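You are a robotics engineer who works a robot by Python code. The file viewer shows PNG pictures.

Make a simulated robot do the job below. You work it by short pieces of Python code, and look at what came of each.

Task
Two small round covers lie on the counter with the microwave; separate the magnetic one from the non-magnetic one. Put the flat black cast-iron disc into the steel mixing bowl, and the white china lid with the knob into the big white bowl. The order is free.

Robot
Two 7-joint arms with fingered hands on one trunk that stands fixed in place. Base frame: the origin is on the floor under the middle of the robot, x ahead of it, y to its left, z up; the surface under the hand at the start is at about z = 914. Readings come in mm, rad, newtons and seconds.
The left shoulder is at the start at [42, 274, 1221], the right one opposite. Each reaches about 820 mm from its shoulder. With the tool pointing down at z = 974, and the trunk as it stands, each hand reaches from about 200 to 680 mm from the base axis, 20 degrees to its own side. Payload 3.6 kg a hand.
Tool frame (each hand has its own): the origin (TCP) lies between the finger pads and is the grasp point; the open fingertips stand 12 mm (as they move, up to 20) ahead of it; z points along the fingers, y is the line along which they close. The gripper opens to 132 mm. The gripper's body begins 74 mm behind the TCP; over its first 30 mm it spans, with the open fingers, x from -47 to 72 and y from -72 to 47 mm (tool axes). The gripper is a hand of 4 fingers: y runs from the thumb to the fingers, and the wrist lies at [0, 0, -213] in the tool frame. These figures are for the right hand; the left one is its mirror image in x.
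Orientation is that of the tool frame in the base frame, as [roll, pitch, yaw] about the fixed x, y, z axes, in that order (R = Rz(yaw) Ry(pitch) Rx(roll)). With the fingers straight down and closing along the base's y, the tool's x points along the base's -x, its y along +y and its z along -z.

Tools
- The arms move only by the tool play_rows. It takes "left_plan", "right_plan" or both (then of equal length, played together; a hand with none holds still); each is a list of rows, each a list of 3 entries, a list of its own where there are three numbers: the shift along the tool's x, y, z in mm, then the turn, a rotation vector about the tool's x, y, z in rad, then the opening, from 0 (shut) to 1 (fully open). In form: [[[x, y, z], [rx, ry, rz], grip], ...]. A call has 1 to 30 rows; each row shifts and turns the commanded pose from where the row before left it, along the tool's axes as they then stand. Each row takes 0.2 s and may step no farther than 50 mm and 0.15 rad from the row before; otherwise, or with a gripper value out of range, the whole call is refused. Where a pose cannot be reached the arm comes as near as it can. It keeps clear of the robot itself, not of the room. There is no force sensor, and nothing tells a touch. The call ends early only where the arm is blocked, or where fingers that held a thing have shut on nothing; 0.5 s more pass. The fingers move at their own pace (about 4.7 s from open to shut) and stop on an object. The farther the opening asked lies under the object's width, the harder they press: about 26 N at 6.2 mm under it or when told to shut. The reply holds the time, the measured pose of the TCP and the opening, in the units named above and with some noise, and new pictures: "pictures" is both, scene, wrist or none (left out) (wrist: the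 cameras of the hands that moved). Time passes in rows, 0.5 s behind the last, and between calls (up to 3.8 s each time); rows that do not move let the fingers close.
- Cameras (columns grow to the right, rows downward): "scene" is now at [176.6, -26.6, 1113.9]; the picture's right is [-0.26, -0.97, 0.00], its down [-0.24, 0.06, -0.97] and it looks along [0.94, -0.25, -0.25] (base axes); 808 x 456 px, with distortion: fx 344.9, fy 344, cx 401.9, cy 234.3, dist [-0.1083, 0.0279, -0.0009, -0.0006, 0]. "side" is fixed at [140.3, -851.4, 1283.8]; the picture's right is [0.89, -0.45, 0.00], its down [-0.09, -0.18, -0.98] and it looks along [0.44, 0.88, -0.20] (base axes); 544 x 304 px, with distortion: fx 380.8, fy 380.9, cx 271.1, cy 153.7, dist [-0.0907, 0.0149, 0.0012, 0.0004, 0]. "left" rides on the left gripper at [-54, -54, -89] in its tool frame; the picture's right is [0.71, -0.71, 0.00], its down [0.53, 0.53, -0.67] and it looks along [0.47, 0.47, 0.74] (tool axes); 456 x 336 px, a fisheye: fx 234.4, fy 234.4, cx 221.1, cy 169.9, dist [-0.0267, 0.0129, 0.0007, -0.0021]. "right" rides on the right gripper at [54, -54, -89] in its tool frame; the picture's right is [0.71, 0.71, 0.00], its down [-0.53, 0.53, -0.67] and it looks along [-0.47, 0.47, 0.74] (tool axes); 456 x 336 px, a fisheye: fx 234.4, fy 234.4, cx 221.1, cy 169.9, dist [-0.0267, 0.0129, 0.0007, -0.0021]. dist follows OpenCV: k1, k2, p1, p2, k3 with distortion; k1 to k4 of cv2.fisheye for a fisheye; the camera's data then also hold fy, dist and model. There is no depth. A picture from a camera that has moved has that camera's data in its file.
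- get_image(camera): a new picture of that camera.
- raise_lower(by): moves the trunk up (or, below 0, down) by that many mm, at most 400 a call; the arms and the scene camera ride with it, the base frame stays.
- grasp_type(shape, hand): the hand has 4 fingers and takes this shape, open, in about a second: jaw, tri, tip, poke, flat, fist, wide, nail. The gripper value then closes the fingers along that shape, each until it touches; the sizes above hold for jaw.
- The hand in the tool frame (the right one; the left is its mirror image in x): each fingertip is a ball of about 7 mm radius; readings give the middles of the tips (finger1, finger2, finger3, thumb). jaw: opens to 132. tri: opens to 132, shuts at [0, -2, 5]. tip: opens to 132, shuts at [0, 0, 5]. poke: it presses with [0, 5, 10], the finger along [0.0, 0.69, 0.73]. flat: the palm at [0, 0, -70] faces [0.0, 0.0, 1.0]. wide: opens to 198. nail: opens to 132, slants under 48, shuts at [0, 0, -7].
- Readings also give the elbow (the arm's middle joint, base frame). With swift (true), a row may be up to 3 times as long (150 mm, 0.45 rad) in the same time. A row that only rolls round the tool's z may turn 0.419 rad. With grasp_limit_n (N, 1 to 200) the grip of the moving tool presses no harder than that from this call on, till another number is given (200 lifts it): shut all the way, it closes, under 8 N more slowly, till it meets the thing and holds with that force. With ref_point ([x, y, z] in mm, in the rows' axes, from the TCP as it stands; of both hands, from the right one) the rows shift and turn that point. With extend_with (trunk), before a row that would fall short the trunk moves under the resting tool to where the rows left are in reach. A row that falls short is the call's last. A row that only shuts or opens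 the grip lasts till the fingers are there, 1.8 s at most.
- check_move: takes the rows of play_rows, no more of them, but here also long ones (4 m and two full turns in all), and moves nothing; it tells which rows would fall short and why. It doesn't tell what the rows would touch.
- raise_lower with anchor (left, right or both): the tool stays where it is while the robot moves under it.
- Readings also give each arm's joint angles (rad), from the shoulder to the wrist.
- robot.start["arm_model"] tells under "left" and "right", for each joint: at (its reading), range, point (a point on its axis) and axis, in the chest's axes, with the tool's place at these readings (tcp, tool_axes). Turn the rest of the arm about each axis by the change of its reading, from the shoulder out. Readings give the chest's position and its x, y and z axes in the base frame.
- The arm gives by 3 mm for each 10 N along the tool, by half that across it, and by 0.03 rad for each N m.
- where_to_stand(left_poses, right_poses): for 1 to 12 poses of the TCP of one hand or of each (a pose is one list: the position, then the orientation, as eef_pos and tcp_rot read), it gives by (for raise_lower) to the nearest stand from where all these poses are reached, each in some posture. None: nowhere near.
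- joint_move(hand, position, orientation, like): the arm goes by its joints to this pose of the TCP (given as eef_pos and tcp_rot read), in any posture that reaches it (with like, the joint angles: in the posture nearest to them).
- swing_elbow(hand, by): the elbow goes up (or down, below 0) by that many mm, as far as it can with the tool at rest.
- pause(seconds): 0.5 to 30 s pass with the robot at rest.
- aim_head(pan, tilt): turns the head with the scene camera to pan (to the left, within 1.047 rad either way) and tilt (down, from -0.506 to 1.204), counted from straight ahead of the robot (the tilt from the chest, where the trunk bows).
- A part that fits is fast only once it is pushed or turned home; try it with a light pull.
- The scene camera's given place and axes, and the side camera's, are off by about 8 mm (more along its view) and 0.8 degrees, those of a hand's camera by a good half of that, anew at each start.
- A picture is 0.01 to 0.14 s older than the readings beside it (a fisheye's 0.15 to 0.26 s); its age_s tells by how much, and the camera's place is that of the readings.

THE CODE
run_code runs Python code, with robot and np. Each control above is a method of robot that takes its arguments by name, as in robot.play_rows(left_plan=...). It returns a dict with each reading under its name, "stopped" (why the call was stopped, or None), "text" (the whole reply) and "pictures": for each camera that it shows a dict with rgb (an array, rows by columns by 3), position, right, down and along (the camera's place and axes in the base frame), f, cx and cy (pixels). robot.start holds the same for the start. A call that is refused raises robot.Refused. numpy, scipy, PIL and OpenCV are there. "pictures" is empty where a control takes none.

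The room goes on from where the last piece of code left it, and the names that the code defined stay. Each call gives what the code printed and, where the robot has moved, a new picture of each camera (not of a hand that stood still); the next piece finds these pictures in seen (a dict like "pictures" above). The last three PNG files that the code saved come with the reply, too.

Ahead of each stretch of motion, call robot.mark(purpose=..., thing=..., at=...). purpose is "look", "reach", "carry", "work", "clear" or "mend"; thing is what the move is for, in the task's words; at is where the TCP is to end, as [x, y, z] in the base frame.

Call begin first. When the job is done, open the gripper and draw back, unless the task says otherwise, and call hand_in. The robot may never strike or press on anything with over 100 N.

Request:
begin()

```text
The code runs in /workdir/runs/start0.
t: 0.0
left_eef_pos: [414.6, 50.4, 1291.9]
left_tcp_rot: [-3.141, -0.004, 3.14]
left_finger_gap: 131.7
left_shape: jaw
left_fingertips: [[-73.2, -0.4, 5.1], [0.7, 73.0, 4.9], [73.3, 0.0, 4.9], [-0.1, -73.0, 5.2]]
left_joint angles: [2.063, 0.597, -1.115, 1.255, -1.115, 1.96, -0.319]
left_elbow: [309.7, 290.5, 1383.5]
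right_eef_pos: [412.1, -381.4, 1291.2]
right_tcp_rot: [-3.141, -0.002, 3.141]
right_finger_gap: 132.2
right_shape: jaw
right_fingertips: [[72.2, 0.5, 5.1], [0.4, 72.5, 6.0], [-72.1, 0.7, 5.5], [-0.5, -72.9, 5.0]]
right_joint angles: [2.023, 1.415, -1.372, 1.504, -1.094, 2.011, 2.189]
right_elbow: [186.8, -507.7, 1370.9]
trunk travel left (down, up): [-469.0, 207.0]
chest position: [3.5, -0.3, 1191.4]
chest axes: [[0.9999, -0.0004, -0.0171], [0.0004, 1.0, 0.0], [0.0171, 0.0, 0.9999]]
head pan, tilt: [-0.26, 0.255]
at 0 s; pictures: scene, right, left, side
```

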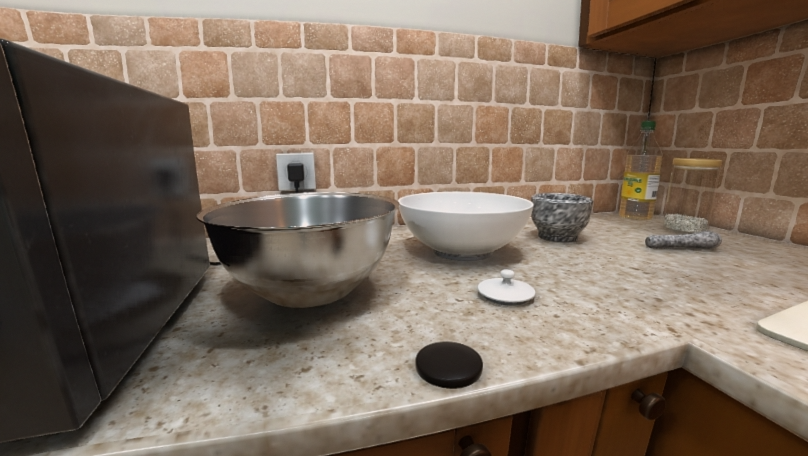

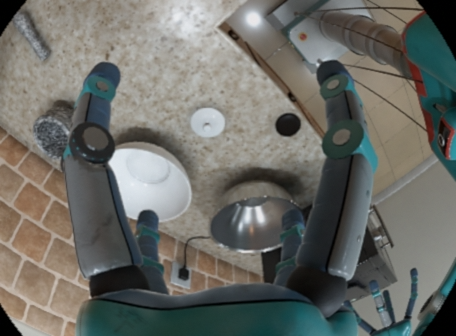

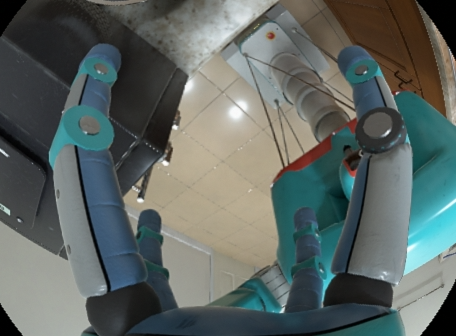

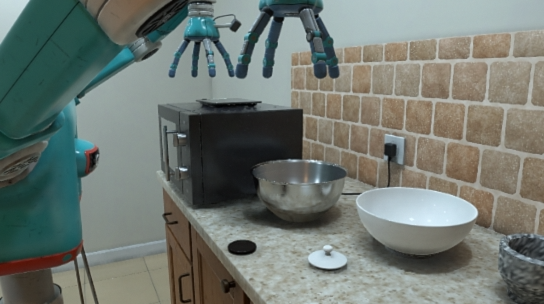

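```python
import cv2
from PIL import Image
S=robot.start
print(S.keys())
for k,v in S['pictures'].items():
    print(k,{a:(b if a!='rgb' else b.shape) for a,b in v.items()})
print(S['arm_model'])
def save(im,name,box=None,s=3):
    if box: im=im[box[1]:box[3],box[0]:box[2]]
    Image.fromarray(cv2.resize(im,None,fx=s,fy=s,interpolation=cv2.INTER_CUBIC)).save(name)
P=S['pictures']
save(P['scene']['rgb'],'a.png',(390,250,560,400),6)
save(P['side']['rgb'],'b.png',(210,220,370,290),7)
save(P['right']['rgb'],'c.png',(170,85,320,160),7)
```

```text
dict_keys(['stopped', 'text', 't', 'left_eef_pos', 'left_tcp_rot', 'left_finger_gap', 'left_shape', 'left_fingertips', 'left_joint angles', 'left_elbow', 'right_eef_pos', 'right_tcp_rot', 'right_finger_gap', 'right_shape', 'right_fingertips', 'right_joint angles', 'right_elbow', 'trunk travel left (down, up)', 'chest position', 'chest axes', 'head pan, tilt', 'pictures', 'arm_model'])
scene {'position': array([ 176.6,  -26.6, 1113.9]), 'right': array([-2.568e-01, -9.665e-01,  2.000e-04]), 'down': array([-0.2445,  0.0648, -0.9675]), 'along': array([ 0.935 , -0.2485, -0.2529]), 'f': 344.9, 'cx': 401.9, 'cy': 234.3, 'fy': 344.0, 'dist': array([-0.1083,  0.0279, -0.0009, -0.0006,  0.    ]), 'model': 'radial', 'age_s': 0.044, 'rgb': (456, 808, 3)}
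right {'position': array([ 358.8, -432.9, 1378.4]), 'right': array([-0.7063,  0.7079,  0.0008]), 'down': array([0.5272, 0.5252, 0.668 ]), 'along': array([ 0.4725,  0.4723, -0.7442]), 'f': 234.4, 'cx': 221.1, 'cy': 169.9, 'fy': 234.4, 'dist': array([-0.0267,  0.0129,  0.0007, -0.0021]), 'model': 'fisheye', 'age_s': 0.212, 'rgb': (336, 456, 3)}
left {'position': array([ 469.8,   -2.5, 1380.9]), 'right': array([-0.7074, -0.7068,  0.0025]), 'down': array([-0.524 ,  0.527 ,  0.6691]), 'along': array([-0.4742,  0.472 , -0.7431]), 'f': 234.4, 'cx': 221.1, 'cy': 169.9, 'fy': 234.4, 'dist': array([-0.0267,  0.0129,  0.0007, -0.0021]), 'model': 'fisheye', 'age_s': 0.194, 'rgb': (336, 456, 3)}
side {'position': array([ 140.3, -851.4, 1283.8]), 'right': array([ 0.8933, -0.4495,  0.    ]), 'down': array([-0.0882, -0.1753, -0.9805]), 'along': array([ 0.4407,  0.8759, -0.1963]), 'f': 380.8, 'cx': 271.1, 'cy': 153.7, 'fy': 380.9, 'dist': array([-0.0907,  0.0149,  0.0012,  0.0004,  0.    ]), 'model': 'radial', 'age_s': 0.03, 'rgb': (304, 544, 3)}
{'left': {'at': [2.0628, 0.59708, -1.11561, 1.25542, -1.11527, 1.95983, -0.31974], 'range': [[-1.15192, 2.96706], [-0.40143, 2.56563], [-2.56563, 2.56563], [0.03491, 2.51327], [-2.86234, 2.86234], [-2.00713, 2.00713], [-3.00197, 3.00197]], 'point': [[18.9, 214.6, 1.5], [36.6, 273.9, 29.8], [115.5, 287.6, 78.3], [300.2, 291.2, 198.5], [349.5, 223.1, 246.1], [405.1, 51.0, 321.4], [406.0, 51.0, 266.4]], 'axis': [[0.0003, -0.9554, -0.2955], [-0.4731, -0.2604, 0.8416], [-0.8424, -0.1462, -0.5187], [0.5384, -0.1856, -0.822], [-0.2839, 0.8785, -0.3843], [0.9494, 0.3137, 0.0158], [-0.0167, 0.0003, 0.9999]], 'slides': [False, False, False, False, False, False, False], 'tcp': [408.6, 51.0, 108.5], 'tool_axes': [[-0.9999, 0.0007, -0.0167], [0.0007, 1.0, -0.0003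], [0.0167, -0.0003, -0.9999]]}, 'right': {'at': [2.02319, 1.41494, -1.37235, 1.50447, -1.09362, 2.01114, 2.18934], 'range': [[-1.15192, 2.96706], [-0.40143, 2.56563], [-2.56563, 2.56563], [0.03491, 2.51327], [-2.86234, 2.86234], [-2.00713, 2.00713], [-3.00197, 3.00197]], 'point': [[18.9, -214.5, 1.5], [37.0, -274.0, 29.1], [74.0, -349.0, 71.2], [181.0, -507.0, 181.3], [258.4, -483.2, 234.1], [401.3, -380.5, 320.0], [402.3, -380.5, 265.0]], 'axis': [[-0.0003, -0.9553, 0.2956], [0.4379, -0.2658, -0.8588], [0.3955, -0.8009, 0.4496], [-0.5884, 0.1549, 0.7936], [0.7299, 0.5241, 0.4389], [-0.5794, 0.815, -0.0098], [0.0171, 0.0002, -0.9999]], 'slides': [False, False, False, False, False, False, False], 'tcp': [405.0, -380.5, 107.2], 'tool_axes': [[-0.9999, 0.0005, -0.0171], [0.0005, 1.0, 0.0002], [0.0171, 0.0002, -0.9999]]}}
at 0 s; pictures: a.png, b.png, c.png
```

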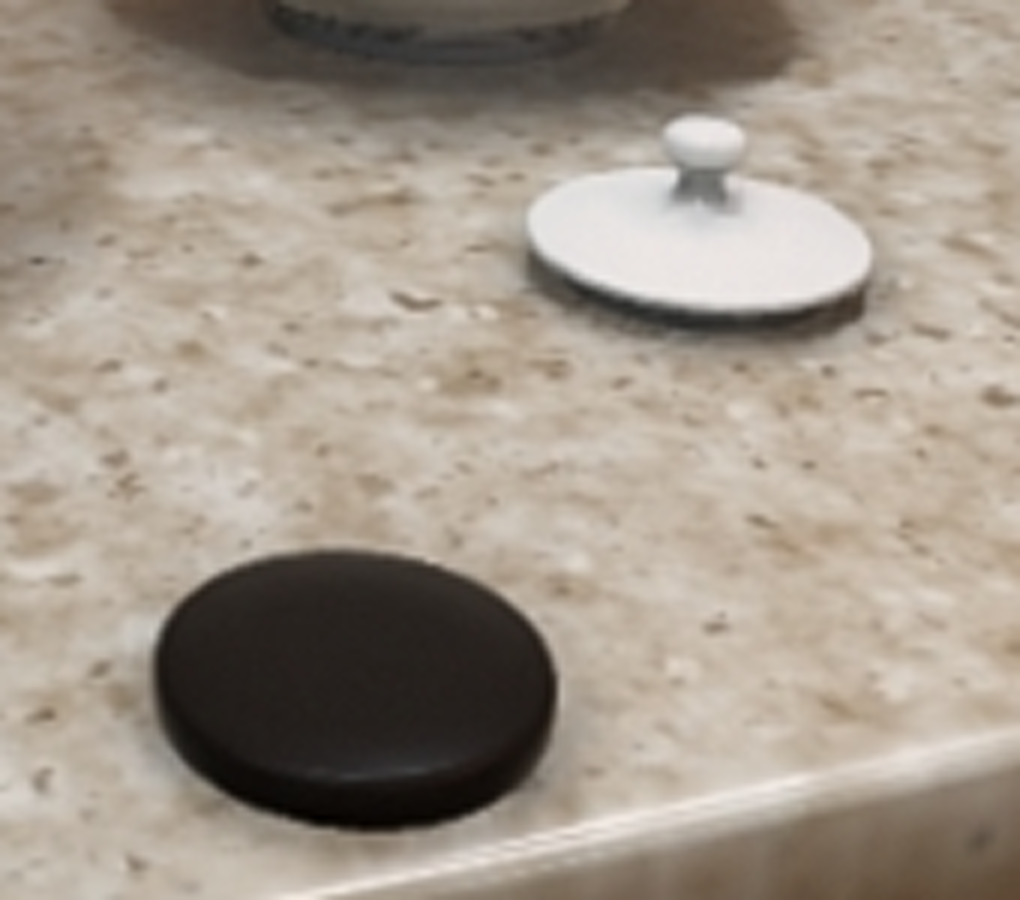

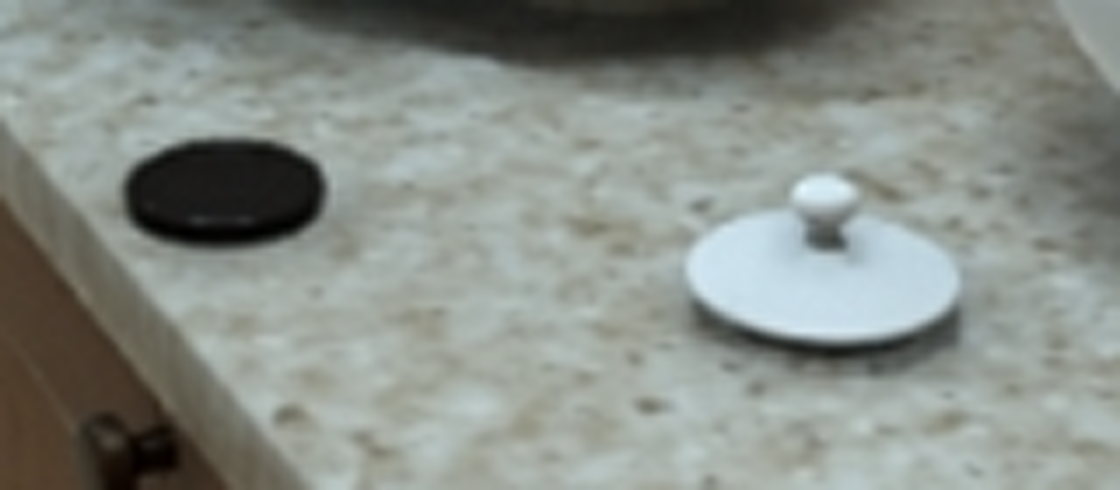

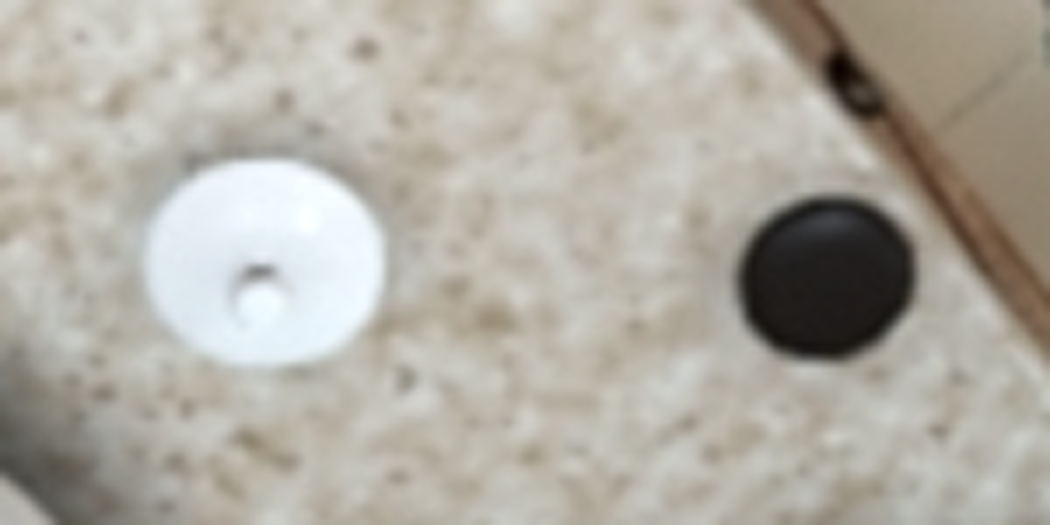

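```python
from scipy.spatial.transform import Rotation as Ro
from scipy.optimize import least_squares
def KR(c):
    K=np.array([[c['f'],0,c['cx']],[0,c.get('fy',c['f']),c['cy']],[0,0,1.]])
    R=np.array([c['right'],c['down'],c['along']])
    return K,R
def ray(c,uv):
    K,R=KR(c); p=np.array(uv,float).reshape(-1,1,2)
    if c['model']=='fisheye': q=cv2.fisheye.undistortPoints(p,K,np.array(c['dist']))
    else: q=cv2.undistortPointsIter(p,K,np.array(c['dist']),None,None,(3,50,1e-9))
    q=q.reshape(-1,2); d=np.c_[q,np.ones(len(q))]@R
    d/=np.linalg.norm(d,axis=1)[:,None]
    return d if len(d)>1 else d[0]
def proj(c,X):
    K,R=KR(c); Y=(np.array(X,float).reshape(-1,3)-c['position'])@R.T
    if c['model']=='fisheye':
        r=np.hypot(Y[:,0],Y[:,1]); th=np.arctan2(r,Y[:,2]); k=c['dist']
        td=th*(1+k[0]*th**2+k[1]*th**4+k[2]*th**6+k[3]*th**8)
        return np.c_[K[0,0]*td*Y[:,0]/r+K[0,2],K[1,1]*td*Y[:,1]/r+K[1,2]]
    return cv2.projectPoints(Y.reshape(-1,1,3),np.zeros(3),np.zeros(3),K,np.array(c['dist']))[0].reshape(-1,2)
def onz(c,uv,z):
    d=np.atleast_2d(ray(c,uv)); return (c['position']+d*((z-c['position'][2])/d[:,2])[:,None]).squeeze()
def tri(obs):
    A=np.zeros((3,3));b=np.zeros(3)
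    for c,uv in obs:
        d=ray(c,uv);M=np.eye(3)-np.outer(d,d);A+=M;b+=M@c['position']
    X=np.linalg.solve(A,b)
    return X.round(1),[(proj(c,X)[0]-uv).round(1) for c,uv in obs]
np.set_printoptions(suppress=True,precision=2)
sc,sd,rt=P['scene'],P['side'],P['right']
A=lambda x,y:(390+(x+.5)/6-.5,250+(y+.5)/6-.5)
B=lambda x,y:(210+(x+.5)/7-.5,220+(y+.5)/7-.5)
C=lambda x,y:(170+(x+.5)/7-.5,85+(y+.5)/7-.5)
print('knob',tri([(sc,A(705,140)),(sd,B(826,196)),(rt,C(260,303))]))
print('lid',tri([(sc,A(700,238)),(sd,B(823,271)),(rt,C(265,262))]))
print('disc',tri([(sc,A(355,660)),(sd,B(226,180)),(rt,C(827,282))]))
for z in (914,920,926):
    print(z,'disc',onz(sc,A(355,660),z),onz(sd,B(226,180),z),onz(rt,C(827,282),z))
    print(z,'lid',onz(sc,A(700,238),z),onz(sd,B(823,271),z),onz(rt,C(265,262),z))
print(np.linalg.norm(onz(sc,A(153,668),921)-onz(sc,A(558,690),921)),np.linalg.norm(onz(sd,B(124,190),921)-onz(sd,B(326,190),921)))
print(np.linalg.norm(onz(sc,A(527,228),921)-onz(sc,A(873,255),921)),np.linalg.norm(onz(sd,B(686,270),921)-onz(sd,B(961,279),921)))
save(sc['rgb'],'a.png',(180,160,610,330),3)
save(sd['rgb'],'b.png',(230,140,544,290),4)
save(rt['rgb'],'c.png',(80,120,340,280),5)
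```

```text
knob (array([ 560.7, -271.6,  950.2]), [array([-3.1, -2.8]), array([0.8, 0.1]), array([ 0.9, -2.7])])
lid (array([ 559.9, -271.9,  926.8]), [array([-3.2, -3. ]), array([0.6, 0.2]), array([ 0.8, -2.5])])
disc (array([ 433.1, -136.4,  924.9]), [array([-3.6, -3.8]), array([1.8, 0.5]), array([ 1.9, -2.1])])
914 disc [ 441.02 -143.68  914.  ] [ 439.4  -110.26  914.  ] [ 441.85 -127.71  914.  ]
914 lid [ 575.17 -287.44  914.  ] [ 574.33 -249.75  914.  ] [ 571.73 -263.96  914.  ]
920 disc [ 433.08 -140.16  920.  ] [ 434.55 -122.29  920.  ] [ 440.77 -131.66  920.  ]
920 lid [ 563.21 -279.61  920.  ] [ 567.29 -259.51  920.  ] [ 568.97 -266.14  920.  ]
926 disc [ 425.14 -136.65  926.  ] [ 429.7  -134.31  926.  ] [ 439.7 -135.6  926. ]
926 lid [ 551.25 -271.78  926.  ] [ 560.25 -269.28  926.  ] [ 566.22 -268.33  926.  ]
61.71720986038314 63.307562578280404
78.04782382996497 80.09753405647203
at 0 s; pictures: a.png, b.png, c.png
```

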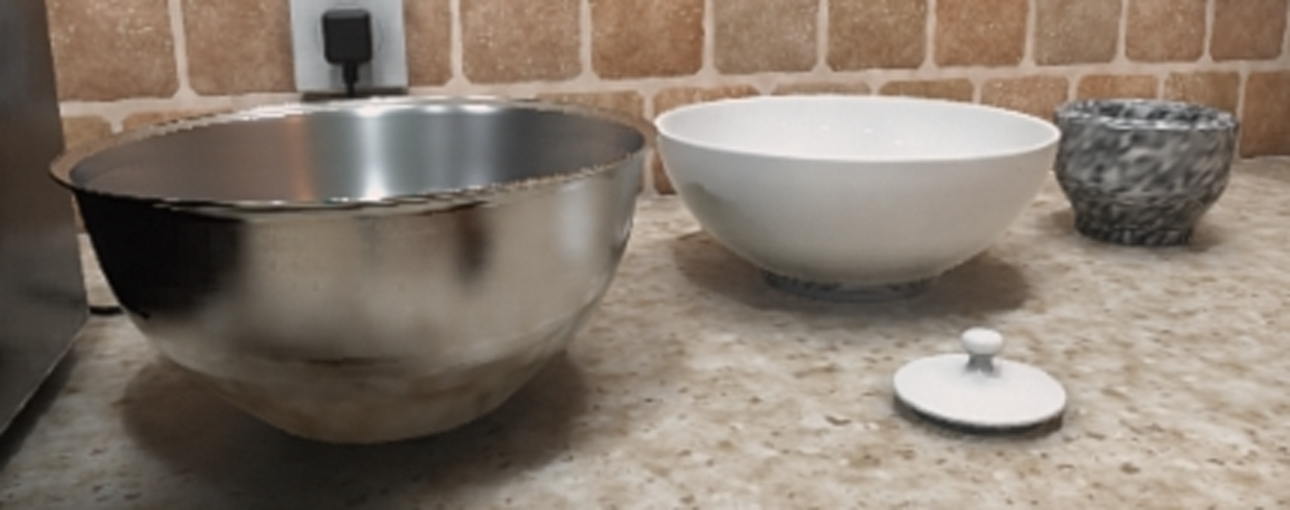

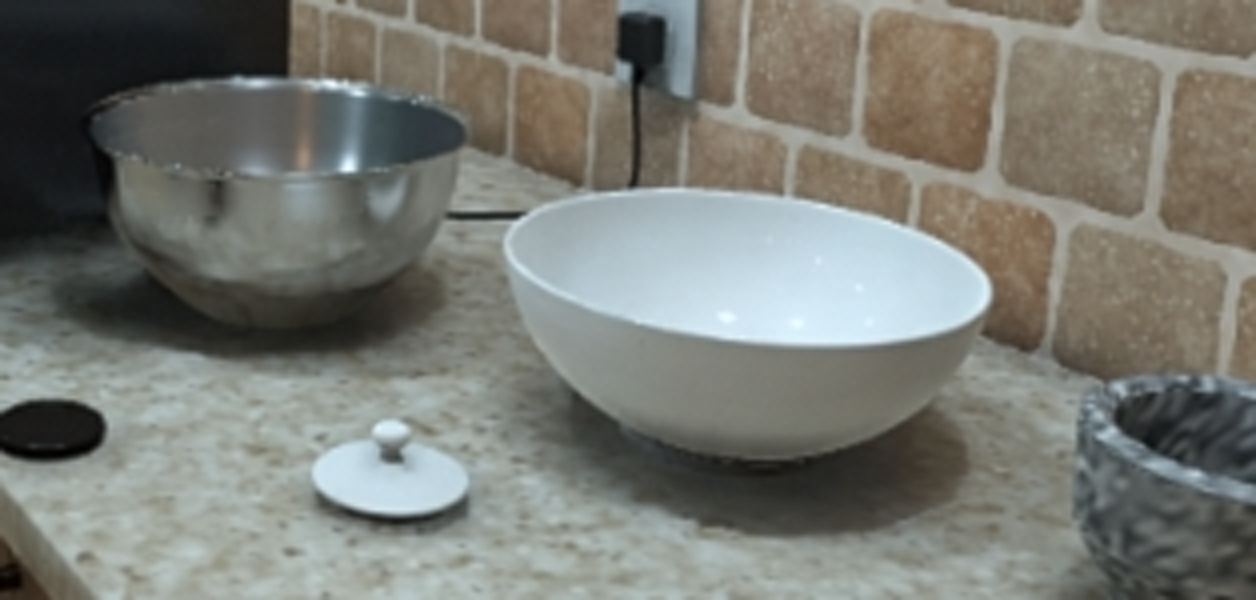

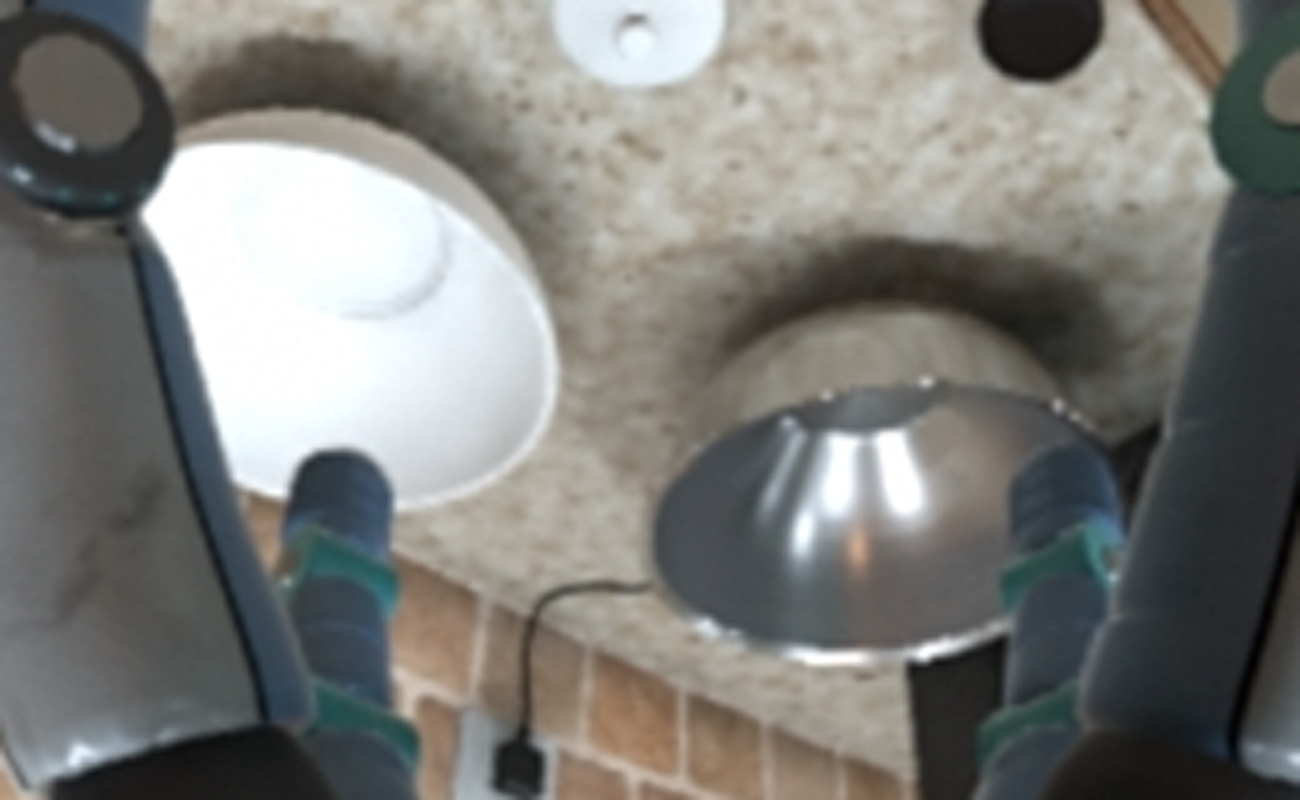

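```python
A2=lambda x,y:(180+(x+.5)/3-.5,160+(y+.5)/3-.5)
B2=lambda x,y:(230+(x+.5)/4-.5,140+(y+.5)/4-.5)
C2=lambda x,y:(80+(x+.5)/5-.5,120+(y+.5)/5-.5)
def circ(p,n=720):
    t=np.linspace(0,2*np.pi,n); return np.c_[p[0]+p[3]*np.cos(t),p[1]+p[3]*np.sin(t),np.full(n,p[2])]
def fitc(obs,p0):
    def f(p):
        o=[]
        for c,pts in obs:
            u=proj(c,circ(p,3000))
            o+= [np.min(np.linalg.norm(u-q,axis=1)) for q in pts]
        return o
    r=least_squares(f,p0,diff_step=1e-3); return r.x,np.round(r.fun,1)
steel=fitc([(sc,[A2(*q) for q in [(50,170),(130,132),(270,105),(420,97),(560,105),(655,133),(560,178),(400,203),(270,208),(150,200)]]),
 (sd,[B2(*q) for q in [(84,120),(150,88),(260,76),(380,88),(468,128),(400,168),(280,178),(160,168)]]),
 (rt,[C2(*q) for q in [(648,540),(710,450),(830,393),(930,380),(1060,405),(710,630),(850,665),(960,645)]])],[620,0,1030,120])
white=fitc([(sc,[A2(*q) for q in [(655,122),(720,103),(850,95),(980,106),(1060,133),(980,156),(860,160),(720,149)]]),
 (sd,[B2(*q) for q in [(503,243),(560,200),(680,188),(850,208),(992,292),(930,338),(800,349),(600,313)]]),
 (rt,[C2(*q) for q in [(200,143),(300,145),(420,190),(520,280),(558,380),(510,470),(420,508)]])],[760,-290,1010,125])
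print(steel,white)
# microwave corners, counter
print('mw top front',tri([(sc,(2,40)),(sd,(201,115))]))
print('mw top back',tri([(sc,(188,104)),(sd,(303,109))]))
print('mw bot',onz(sc,(101,400),920),onz(sc,(210,266),920))
print('edge',onz(sc,[(200,437),(450,398),(688,344),(800,392)],914))
print('wall',onz(sc,[(400,225),(600,212)],914),onz(sd,[(370,185),(490,228)],914))
print('cab',onz(sc,[(581,48),(655,58),(800,12)],1370))
d=[np.pi,0,np.pi]
for p in ([437,-136,925],[563,-270,930],list(steel[0][:2])+[930],list(white[0][:2])+[940]):
    print(p,robot.where_to_stand(right_poses=[list(p)+d])['text'])
```

```text
(array([ 648.08,   -8.88, 1037.26,  128.67]), array([2.9, 2.8, 0.6, 0.4, 0.9, 3.3, 2.2, 3. , 2.4, 0.7, 1.4, 2.6, 3.1,
       2.2, 0.3, 2.1, 1.6, 1. , 0.9, 3.1, 2.3, 2.2, 2.1, 1.5, 2.6, 1.4])) (array([ 770.16, -296.59, 1015.22,  126.73]), array([2.7, 2.7, 1. , 0.7, 3.6, 1.7, 1.7, 1.4, 0.9, 1.4, 1.5, 1.5, 1. ,
       0.5, 0.2, 0. , 1.7, 1.4, 1.5, 1.8, 0.3, 0.7, 1.1]))
mw top front (array([ 433. ,  148.1, 1181.7]), [array([-6.5, -8.2]), array([0.6, 1.4])])
mw top back (array([ 753.4,  146.8, 1183.8]), [array([-1.5, -4.2]), array([0.4, 1.9])])
mw bot [442.67 153.4  920.  ] [771.07 149.41 920.  ]
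edge [[ 393.89   65.66  914.  ]
 [ 390.81 -124.43  914.  ]
 [ 386.87 -399.14  914.  ]
 [ 303.33 -416.65  914.  ]]
wall [[1007.98 -242.53  914.  ]
 [1025.22 -907.71  914.  ]] [[1029.63  140.73  914.  ]
 [1036.42 -312.26  914.  ]]
cab [[ 967.76 -719.92 1370.  ]
 [ 958.63 -977.78 1370.  ]
 [ 627.48 -917.9  1370.  ]]
[437, -136, 925] by: 0.0
[563, -270, 930] by: -100.0
[np.float64(648.0795447324601), np.float64(-8.877913436318734), 930] by: None
[np.float64(770.156113080746), np.float64(-296.590661694374), 940] by: None
at 0 s; pictures: scene, side
```

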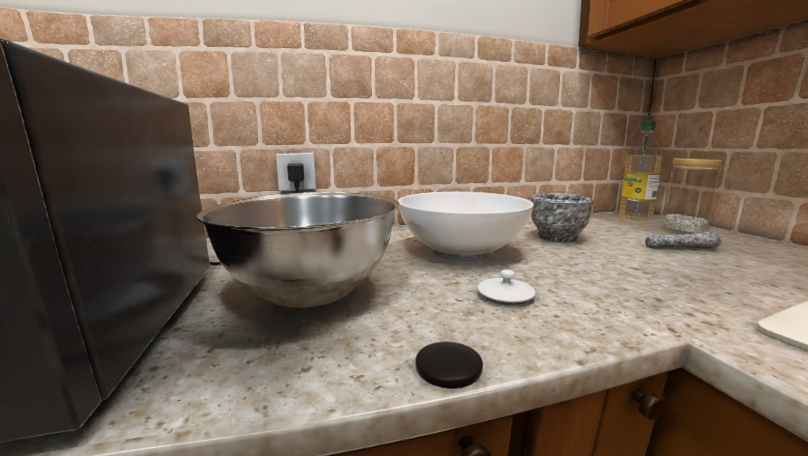

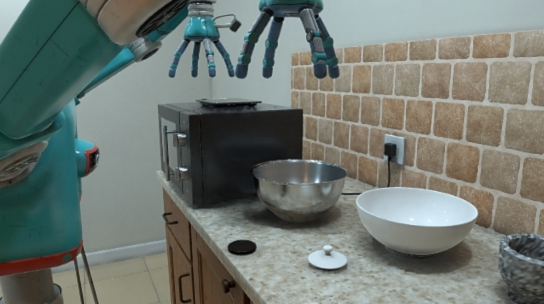

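```python
AM=S['arm_model']
def fk(q,hand='right',chest=None,axes=None):
    m=AM[hand]; R=np.eye(3);t=np.zeros(3);pts=[]
    for i in range(7):
        p=np.array(m['point'][i]);a=np.array(m['axis'][i]);a=a/np.linalg.norm(a)
        pts.append(R@p+t)
        Ri=Ro.from_rotvec(a*(q[i]-m['at'][i])).as_matrix()
        t=R@(p-Ri@p)+t;R=R@Ri
    c=np.array(S['chest position'] if chest is None else chest);Cx=np.array(S['chest axes'] if axes is None else axes).T
    return c+Cx@(R@np.array(m['tcp'])+t),Cx@R@np.array(m['tool_axes']).T,c+np.array(pts)@Cx.T
q0=np.array(S['right_joint angles'])
print(fk(q0))
for e in (0.035,0.2,0.3,0.4,0.5,0.7):
    q=q0.copy();q[3]=e;pp=fk(q)[2];print(e,np.linalg.norm(pp[5]-pp[1]))
D=Ro.from_euler('xyz',[np.pi,0,np.pi]).as_matrix()
def ori(tilt,az,roll=0):
    # fingers lean toward azimuth az by tilt; roll = turn about the vertical before
    a=np.radians(az);ax=np.array([np.sin(a),-np.cos(a),0])
    return Ro.from_rotvec(ax*np.radians(tilt)).as_matrix()@Ro.from_euler('z',roll,degrees=True).as_matrix()@D
eul=lambda R:list(Ro.from_matrix(R).as_euler('xyz'))
print(ori(30,0)[:,2])
for t in (10,14,18,22,26):
    print('steel',t,robot.where_to_stand(right_poses=[[645,-10,932]+eul(ori(t,23,0))])['text'])
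for t in (28,32,36,40,44):
    print('white',t,robot.where_to_stand(right_poses=[[762,-297,960]+eul(ori(t,-2,0))])['text'])
```

```text
(array([ 410.26, -381.06, 1291.74]), array([[-1.,  0.,  0.],
       [ 0.,  1.,  0.],
       [-0.,  0., -1.]]), array([[  22.34, -214.81, 1192.58],
       [  40.89, -274.32, 1219.86],
       [  78.57, -349.34, 1261.32],
       [ 187.37, -507.39, 1369.56],
       [ 265.68, -483.67, 1421.06],
       [ 410.09, -381.11, 1504.58],
       [ 410.18, -381.1 , 1449.57]]))
0.035 600.890718814698
0.2 602.7950805292384
0.3 601.9564676121663
0.4 599.6156686384436
0.5 595.7785433024661
0.7 583.6575260345539
[ 0.5   0.   -0.87]
steel 10 by: None
steel 14 by: None
steel 18 by: None
steel 22 by: -100.0
steel 26 by: -100.0
white 28 by: None
white 32 by: None
white 36 by: None
white 40 by: -200.0
white 44 by: -200.0
at 0 s; pictures: scene, side
```

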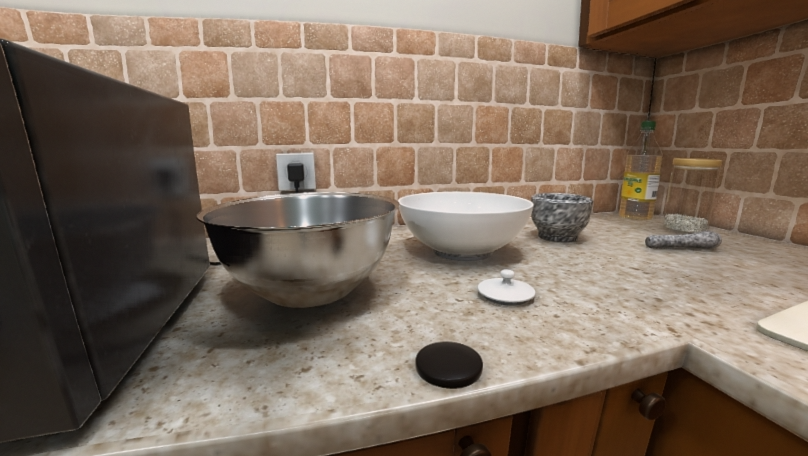

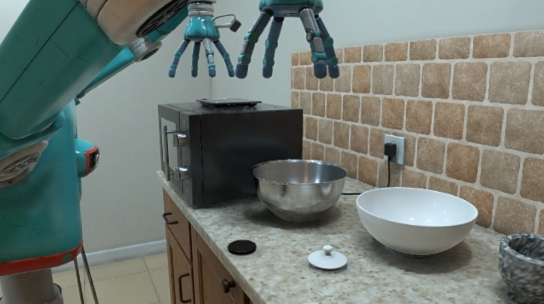

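```python
def ik(p,R,qs,hand='right',dz=0,chest=None,axes=None,w=0.3):
    rg=np.array(AM[hand]['range']);ch=(np.array(S['chest position'])+[0,0,dz]) if chest is None else chest
    lo=rg[:,0]+.02;hi=rg[:,1]-.02
    qs=np.clip(qs,lo+1e-3,hi-1e-3)
    def f(q):
        a,b,_=fk(q,hand,ch,axes)
        return np.r_[a-p,300*Ro.from_matrix(b@R.T).as_rotvec(),w*(q-qs)]
    r=least_squares(f,qs,bounds=(lo,hi),max_nfev=80)
    return r.x,np.linalg.norm(r.fun[:6])
for dz in (0,-100):
  for t in (14,18,22,26):
    q,e=ik(np.array([645,-10,932]),ori(t,23,0),q0,dz=dz);print(dz,'steel',t,q,round(e,1),fk(q)[2][1])
  for t in (32,36,40):
    q,e=ik(np.array([762,-297,960]),ori(t,-2,0),q0,dz=dz);print(dz,'white',t,q,round(e,1),fk(q)[2][1])
def row(p0,R0,p1,R1,g):
    return [list(map(float,R0.T@(np.array(p1)-p0))),list(map(float,Ro.from_matrix(R0.T@R1).as_rotvec())),float(g)]
p0=np.array(S['right_eef_pos']);R0=Ro.from_euler('xyz',S['right_tcp_rot']).as_matrix()
def chk(wps,p=None,R=None):
    p=p0 if p is None else p;R=R0 if R is None else R;rows=[]
    for a,b in wps:
        rows.append(row(p,R,a,b,1));p=np.array(a,float);R=b
    return robot.check_move(right_plan=rows)['text']
for t in (18,22,26):
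    print(t,chk([([437,-136,1000],ori(0,0)),([437,-136,926],ori(0,0)),([470,-120,1080],ori(5,23)),([640,-10,1070],ori(t+3,23)),([645,-10,932],ori(t,23))]))
for t in (36,40,44):
    print(t,chk([([563,-270,950],ori(30,0)),([600,-270,1080],ori(30,0)),([750,-297,1070],ori(t,-2)),([762,-297,960],ori(t,-2))]))
```

```text
0 steel 14 [ 1.59 -0.04 -1.55  0.19 -1.37  1.17  2.1 ] 7.3 [  42.76 -276.82 1211.74]
0 steel 18 [ 1.58  0.08 -1.58  0.45 -1.41  1.08  2.25] 0.0 [  42.76 -276.84 1211.67]
0 steel 22 [ 1.57  0.19 -1.58  0.69 -1.52  0.99  2.41] 0.0 [  42.75 -276.91 1211.46]
0 steel 26 [ 1.56  0.26 -1.57  0.83 -1.64  0.92  2.53] 0.0 [  42.75 -277.   1211.15]
0 white 32 [ 1.45  0.39 -1.39  0.19 -1.54  0.88  1.68] 6.9 [  42.57 -277.62 1209.15]
0 white 36 [ 1.46  0.48 -1.58  0.4  -1.47  0.77  1.84] 0.0 [  42.58 -277.59 1209.25]
0 white 40 [ 1.45  0.58 -1.6   0.62 -1.63  0.68  2.05] 0.0 [  42.56 -277.65 1209.06]
-100 steel 14 [ 1.75  0.01 -1.52  0.19 -1.31  1.33  2.09] 3.8 [  42.49 -275.86 1214.86]
-100 steel 18 [ 1.74  0.18 -1.53  0.55 -1.37  1.22  2.28] 0.0 [  42.53 -275.92 1214.64]
-100 steel 22 [ 1.72  0.28 -1.52  0.76 -1.46  1.13  2.41] 0.0 [  42.57 -276.   1214.38]
-100 steel 26 [ 1.71  0.34 -1.52  0.9  -1.55  1.06  2.52] 0.0 [  42.61 -276.1  1214.07]
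-100 white 32 [ 1.62  0.44 -1.5   0.19 -1.4   1.03  1.66] 3.9 [  42.75 -276.65 1212.28]
-100 white 36 [ 1.61  0.59 -1.55  0.52 -1.49  0.93  1.87] 0.0 [  42.75 -276.71 1212.11]
-100 white 40 [ 1.59  0.68 -1.56  0.71 -1.61  0.85  2.03] 0.0 [  42.76 -276.79 1211.84]
18 every row is in reach
right fingertips at the last pose, as now bent (base frame): [[577.0, -7.0, 907.0], [645.0, 63.0, 937.0], [715.0, -9.0, 949.0], [647.0, -81.0, 919.0]]
22 every row is in reach
right fingertips at the last pose, as now bent (base frame): [[579.0, -6.0, 903.0], [645.0, 63.0, 939.0], [714.0, -10.0, 953.0], [648.0, -80.0, 917.0]]
26 every row is in reach
right fingertips at the last pose, as now bent (base frame): [[581.0, -5.0, 899.0], [644.0, 63.0, 941.0], [713.0, -11.0, 958.0], [649.0, -80.0, 916.0]]
36 every row is in reach
right fingertips at the last pose, as now bent (base frame): [[706.0, -296.0, 914.0], [765.0, -224.0, 955.0], [823.0, -296.0, 999.0], [764.0, -369.0, 958.0]]
40 every row is in reach
right fingertips at the last pose, as now bent (base frame): [[710.0, -296.0, 911.0], [766.0, -224.0, 955.0], [820.0, -295.0, 1003.0], [764.0, -369.0, 958.0]]
44 every row is in reach
right fingertips at the last pose, as now bent (base frame): [[714.0, -297.0, 907.0], [766.0, -224.0, 955.0], [817.0, -295.0, 1007.0], [765.0, -369.0, 959.0]]
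at 0 s; pictures: scene, side
```

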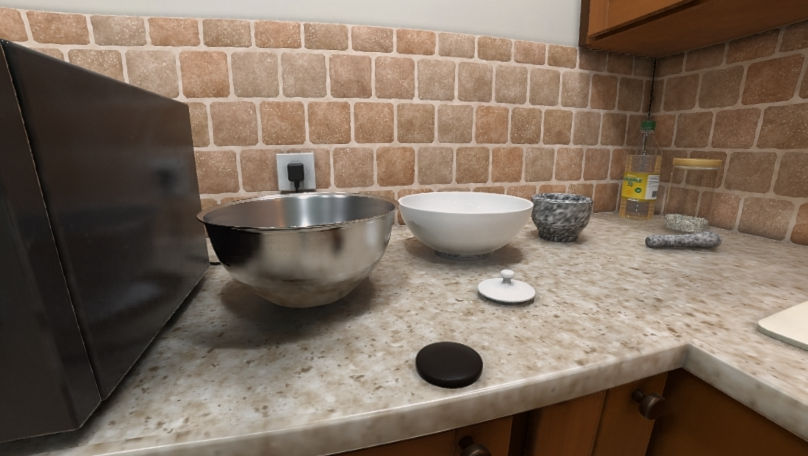

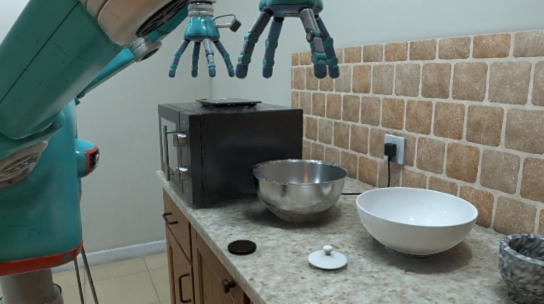

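```python
ims=[robot.get_image(camera='scene')['pictures']['scene'] for _ in range(6)]
avg=np.mean([i['rgb'].astype(float) for i in ims],0)
sc0=dict(ims[-1]);sc0['rgb']=avg.astype(np.uint8)
g=(255*(np.clip(avg/110,0,1))**0.7).astype(np.uint8)
save(g,'a.png',(405,332,495,398),12)
save(sc0['rgb'],'b.png',(470,262,545,312),14)
from scipy.ndimage import map_coordinates
from scipy.spatial import ConvexHull
def outline(gray,c,rmax,thr,dark=True,n=72):
    o=[]
    for t in np.linspace(0,2*np.pi,n,endpoint=False):
        r=np.arange(0,rmax,.05);v=map_coordinates(gray,[c[1]+r*np.sin(t),c[0]+r*np.cos(t)],order=1)
        i=np.argmax(v>thr if dark else v<thr);o.append([c[0]+r[i]*np.cos(t),c[1]+r[i]*np.sin(t)])
    return np.array(o)
ol=outline(avg.mean(2),(449,364),45,85)
def sil(c,rings,pts):
    u=np.vstack([proj(c,circ(r,180)) for r in rings]);H=ConvexHull(u).equations
    return (pts@H[:,:2].T+H[:,2]).max(1)
r=least_squares(lambda p:sil(sc0,[[p[0],p[1],914,p[2]],[p[0],p[1],914+p[3],p[2]]],ol),[433,-138,31,8],diff_step=1e-4)
print(r.x,r.fun.std())
from scipy.interpolate import PchipInterpolator
last=S
def cur():
    return np.array(last['right_eef_pos'],float),Ro.from_euler('xyz',last['right_tcp_rot']).as_matrix()
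def path(wps,g0,v=38,w=0.12,start=None,nmin=3):
    # wps: (pos,R,grip); smooth curve, eased at both ends
    p,R=cur() if start is None else start
    Ps=np.array([p]+[a[0] for a in wps],float);Rv=np.array([np.zeros(3)]+[Ro.from_matrix(a[1]@R.T).as_rotvec() for a in wps]);G=np.array([g0]+[a[2] for a in wps])
    vs=np.array([a[3] if len(a)>3 else v for a in wps])
    dt=np.maximum(np.maximum(np.linalg.norm(np.diff(Ps,axis=0),axis=1)/vs,np.linalg.norm(np.diff(Rv,axis=0),axis=1)/w),.2)
    T=np.r_[0,np.cumsum(dt)];f=PchipInterpolator(T,np.c_[Ps,Rv,G])
    n=max(nmin,int(np.ceil(T[-1]+2)))
    while True:
        sp=np.minimum(1,np.minimum(np.arange(1,n+1),np.arange(n,0,-1))/3.);s=np.cumsum(sp)/sp.sum()*T[-1]
        rows=[];pp,RR=p,R;poses=[]
        for y in f(np.minimum(s,T[-1])):
            R1=Ro.from_rotvec(y[3:6]).as_matrix()@R
            rows.append(row(pp,RR,y[:3],R1,np.clip(y[6],0,1)));pp,RR=y[:3],R1;poses.append((pp,RR))
        if max(np.linalg.norm(a[0]) for a in rows)<49 and max(np.linalg.norm(a[1]) for a in rows)<.148: return rows,poses
        n+=1
def play(rows,**k):
    global last
    last=robot.play_rows(right_plan=rows,**k)
    print({a:last[a] for a in ('stopped','t','right_eef_pos','right_tcp_rot','right_finger_gap','right_fingertips','right_joint angles','right_elbow','chest position')})
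    return last
rows,poses=path([([430,-190,1110],ori(0,0,50),.8),([437,-136,975],ori(0,0,68),.68)],1)
print(len(rows),robot.check_move(right_plan=rows)['text'])
print(chk([([437,-136,975],ori(0,0,68)),([437,-136,926],ori(0,0,68)),([470,-120,1080],ori(5,23,68)),([640,-10,1070],ori(20,23,68)),([645,-10,932],ori(17,23,68))]))
```

```text
[ 431.07 -139.09   30.65    7.53] 0.15336348624151966
14 every row is in reach
right fingertips at the last pose, as now bent (base frame): [[410.0, -202.0, 970.0], [370.0, -108.0, 970.0], [464.0, -68.0, 970.0], [504.0, -162.0, 970.0]]
every row is in reach
right fingertips at the last pose, as now bent (base frame): [[621.0, -74.0, 913.0], [582.0, 20.0, 913.0], [671.0, 58.0, 943.0], [712.0, -37.0, 943.0]]
at 0 s; pictures: scene, side, a.png, b.png
```

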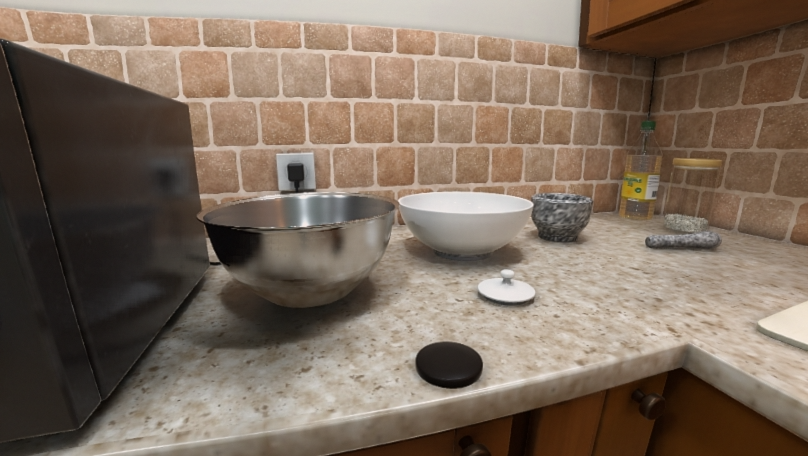

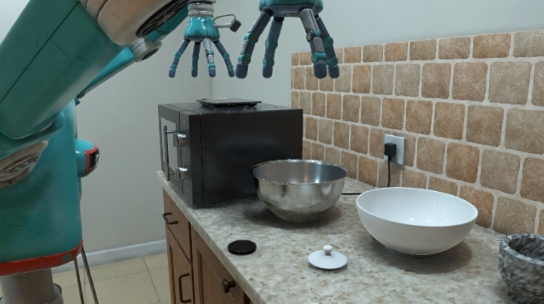

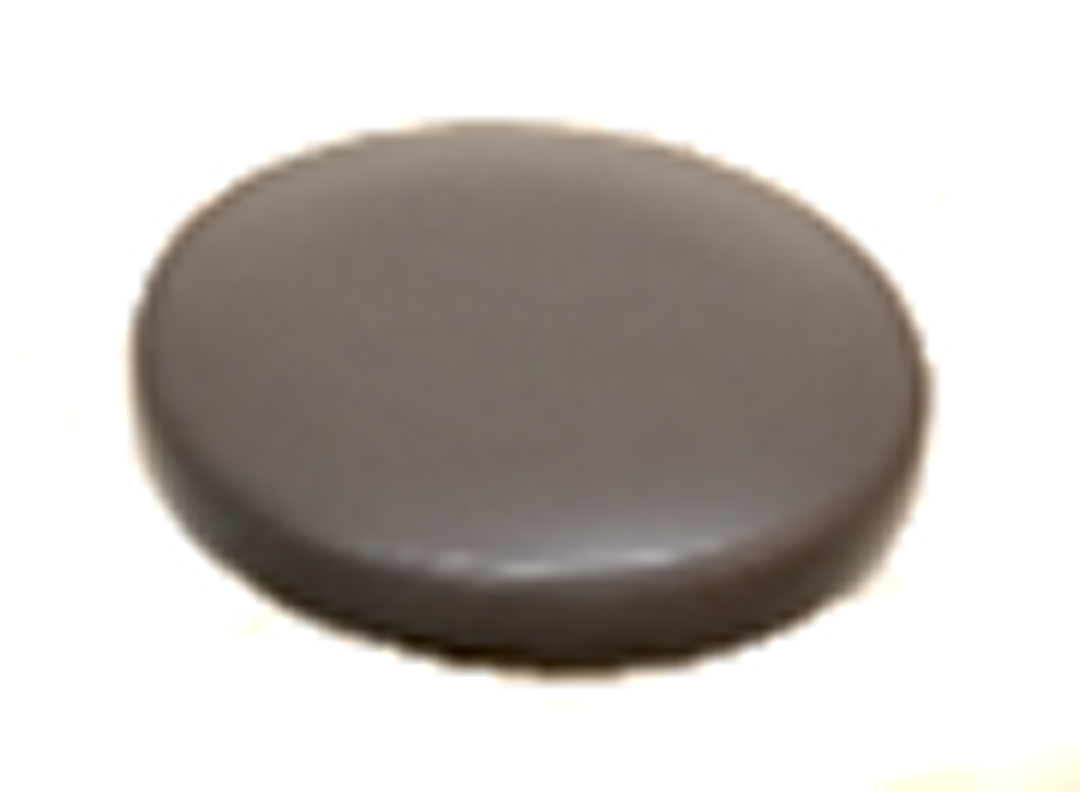

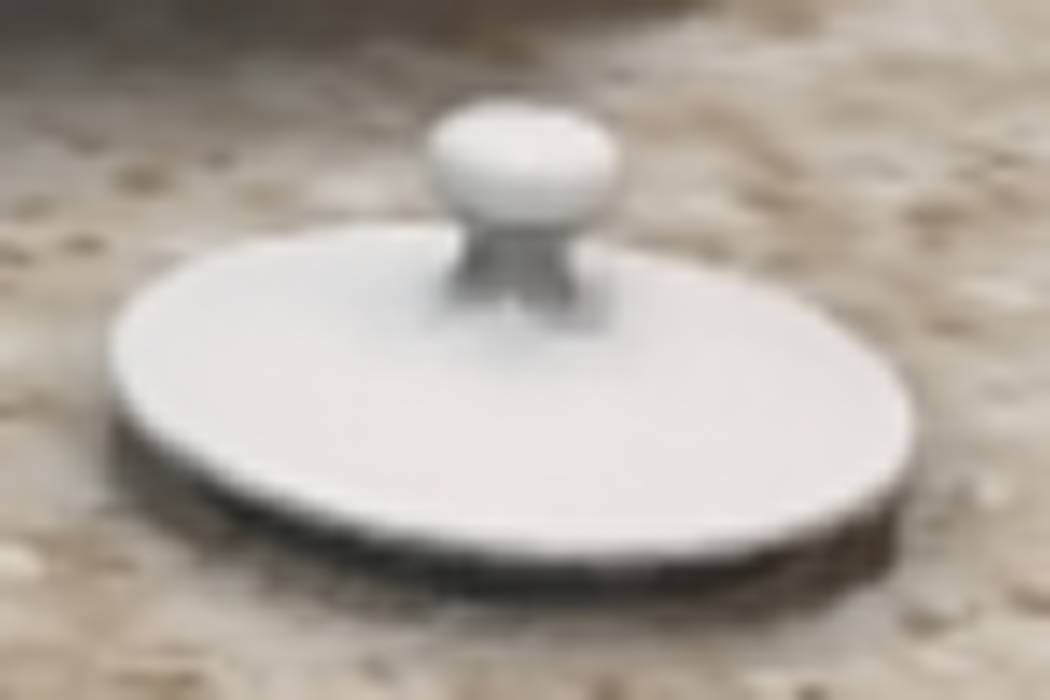

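```python
robot.mark(purpose='reach',thing='flat black cast-iron disc',at=[437,-136,928])
rows,poses=path([([430,-190,1110],ori(0,0,50),.72),([437,-136,972],ori(0,0,68),.6)],1)
r=play(rows)
```

```text
{'stopped': None, 't': 3.9, 'right_eef_pos': [436.4, -134.7, 973.8], 'right_tcp_rot': [3.141, 0.004, -1.953], 'right_finger_gap': 79.3, 'right_fingertips': [[45.9, -0.3, 4.8], [-0.8, 46.1, 6.5], [-45.7, -0.2, 4.3], [0.1, -47.0, 4.5]], 'right_joint angles': [1.616, 0.817, -1.553, 1.81, -1.456, 1.302, 1.672], 'right_elbow': [333.5, -396.5, 1259.3], 'chest position': [3.6, -0.6, 1192.5]}
at 4 s; pictures: scene, right, side
```

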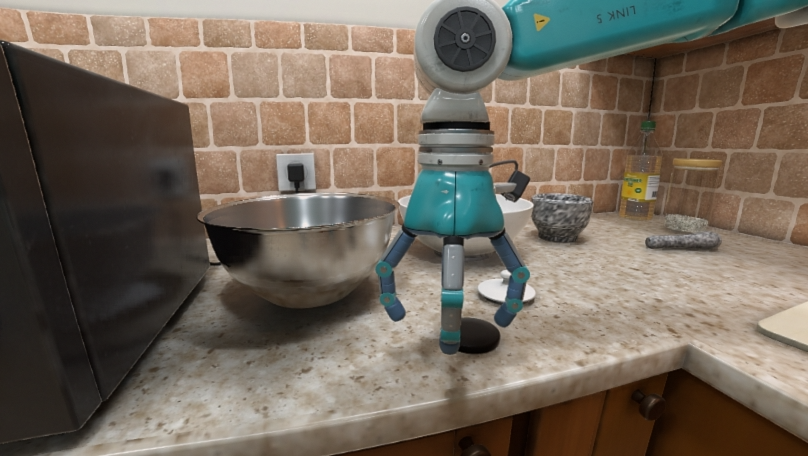

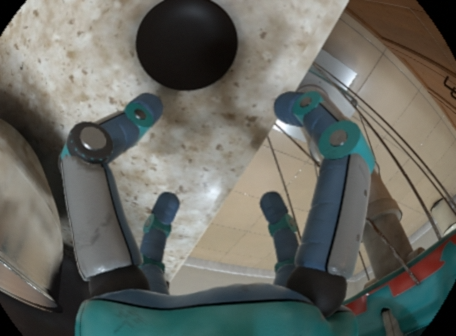

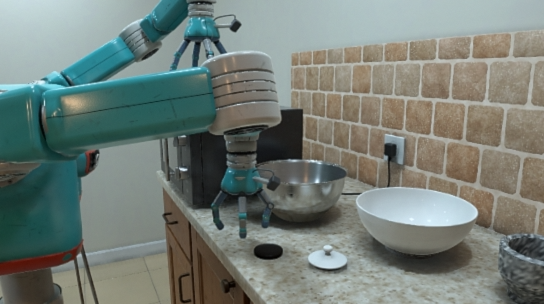

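```python
def grab(cam,n=4):
    ims=[robot.get_image(camera=cam)['pictures'][cam] for _ in range(n)]
    c=dict(ims[-1]);c['rgb']=np.mean([i['rgb'].astype(float) for i in ims],0).astype(np.uint8)
    for k in ('position','right','down','along'): c[k]=np.mean([i[k] for i in ims],0)
    return c
prev=dict(seen)
sc1,sd1,rt1=grab('scene'),grab('side'),grab('right')
print(outline(prev['right']['rgb'].mean(2),(187,45),70,95).mean(0),outline(rt1['rgb'].mean(2),(187,45),70,95).mean(0))
o_r=outline(rt1['rgb'].mean(2),(187,45),70,95);o_r=o_r[(o_r[:,1]>2)&(np.linalg.norm(o_r-[187,45],axis=1)>20)]
o_s=outline(sd1['rgb'].mean(2),(268,251),25,85)
o_c=outline(sc1['rgb'].mean(2),(476,336),40,75);o_c=o_c[o_c[:,0]>464]
for nm,c,o in (('r',rt1,o_r),('side',sd1,o_s),('sc',sc1,o_c)):
    r=least_squares(lambda p:sil(c,[[p[0],p[1],914,p[2]],[p[0],p[1],921.5,p[2]]],o),[475,-170,31],diff_step=1e-4)
    print(nm,r.x,r.fun.std())
p,R=cur();tips=p+np.array(last['right_fingertips'])@R.T
def draw(c,X,name,box,s):
    im=cv2.resize(c['rgb'][box[1]:box[3],box[0]:box[2]],None,fx=s,fy=s,interpolation=cv2.INTER_CUBIC)
    for u in proj(c,X):
        cv2.circle(im,(int((u[0]-box[0]+.5)*s),int((u[1]-box[1]+.5)*s)),2,(255,0,0),-1)
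    Image.fromarray(im).save(name)
draw(sc1,tips,'a.png',(360,220,550,370),6);draw(sd1,tips,'b.png',(190,170,360,280),7);draw(rt1,tips,'c.png',(0,0,456,336),3)
```

```text
[188.79  49.51] [188.37  48.09]
r [ 473.72 -168.41   32.83] 3.620738935904973
side [ 474.93 -169.27   32.25] 0.174820806018322
sc [ 470.56 -179.75   30.42] 3.274890048898004
at 4 s; pictures: a.png, b.png, c.png
```

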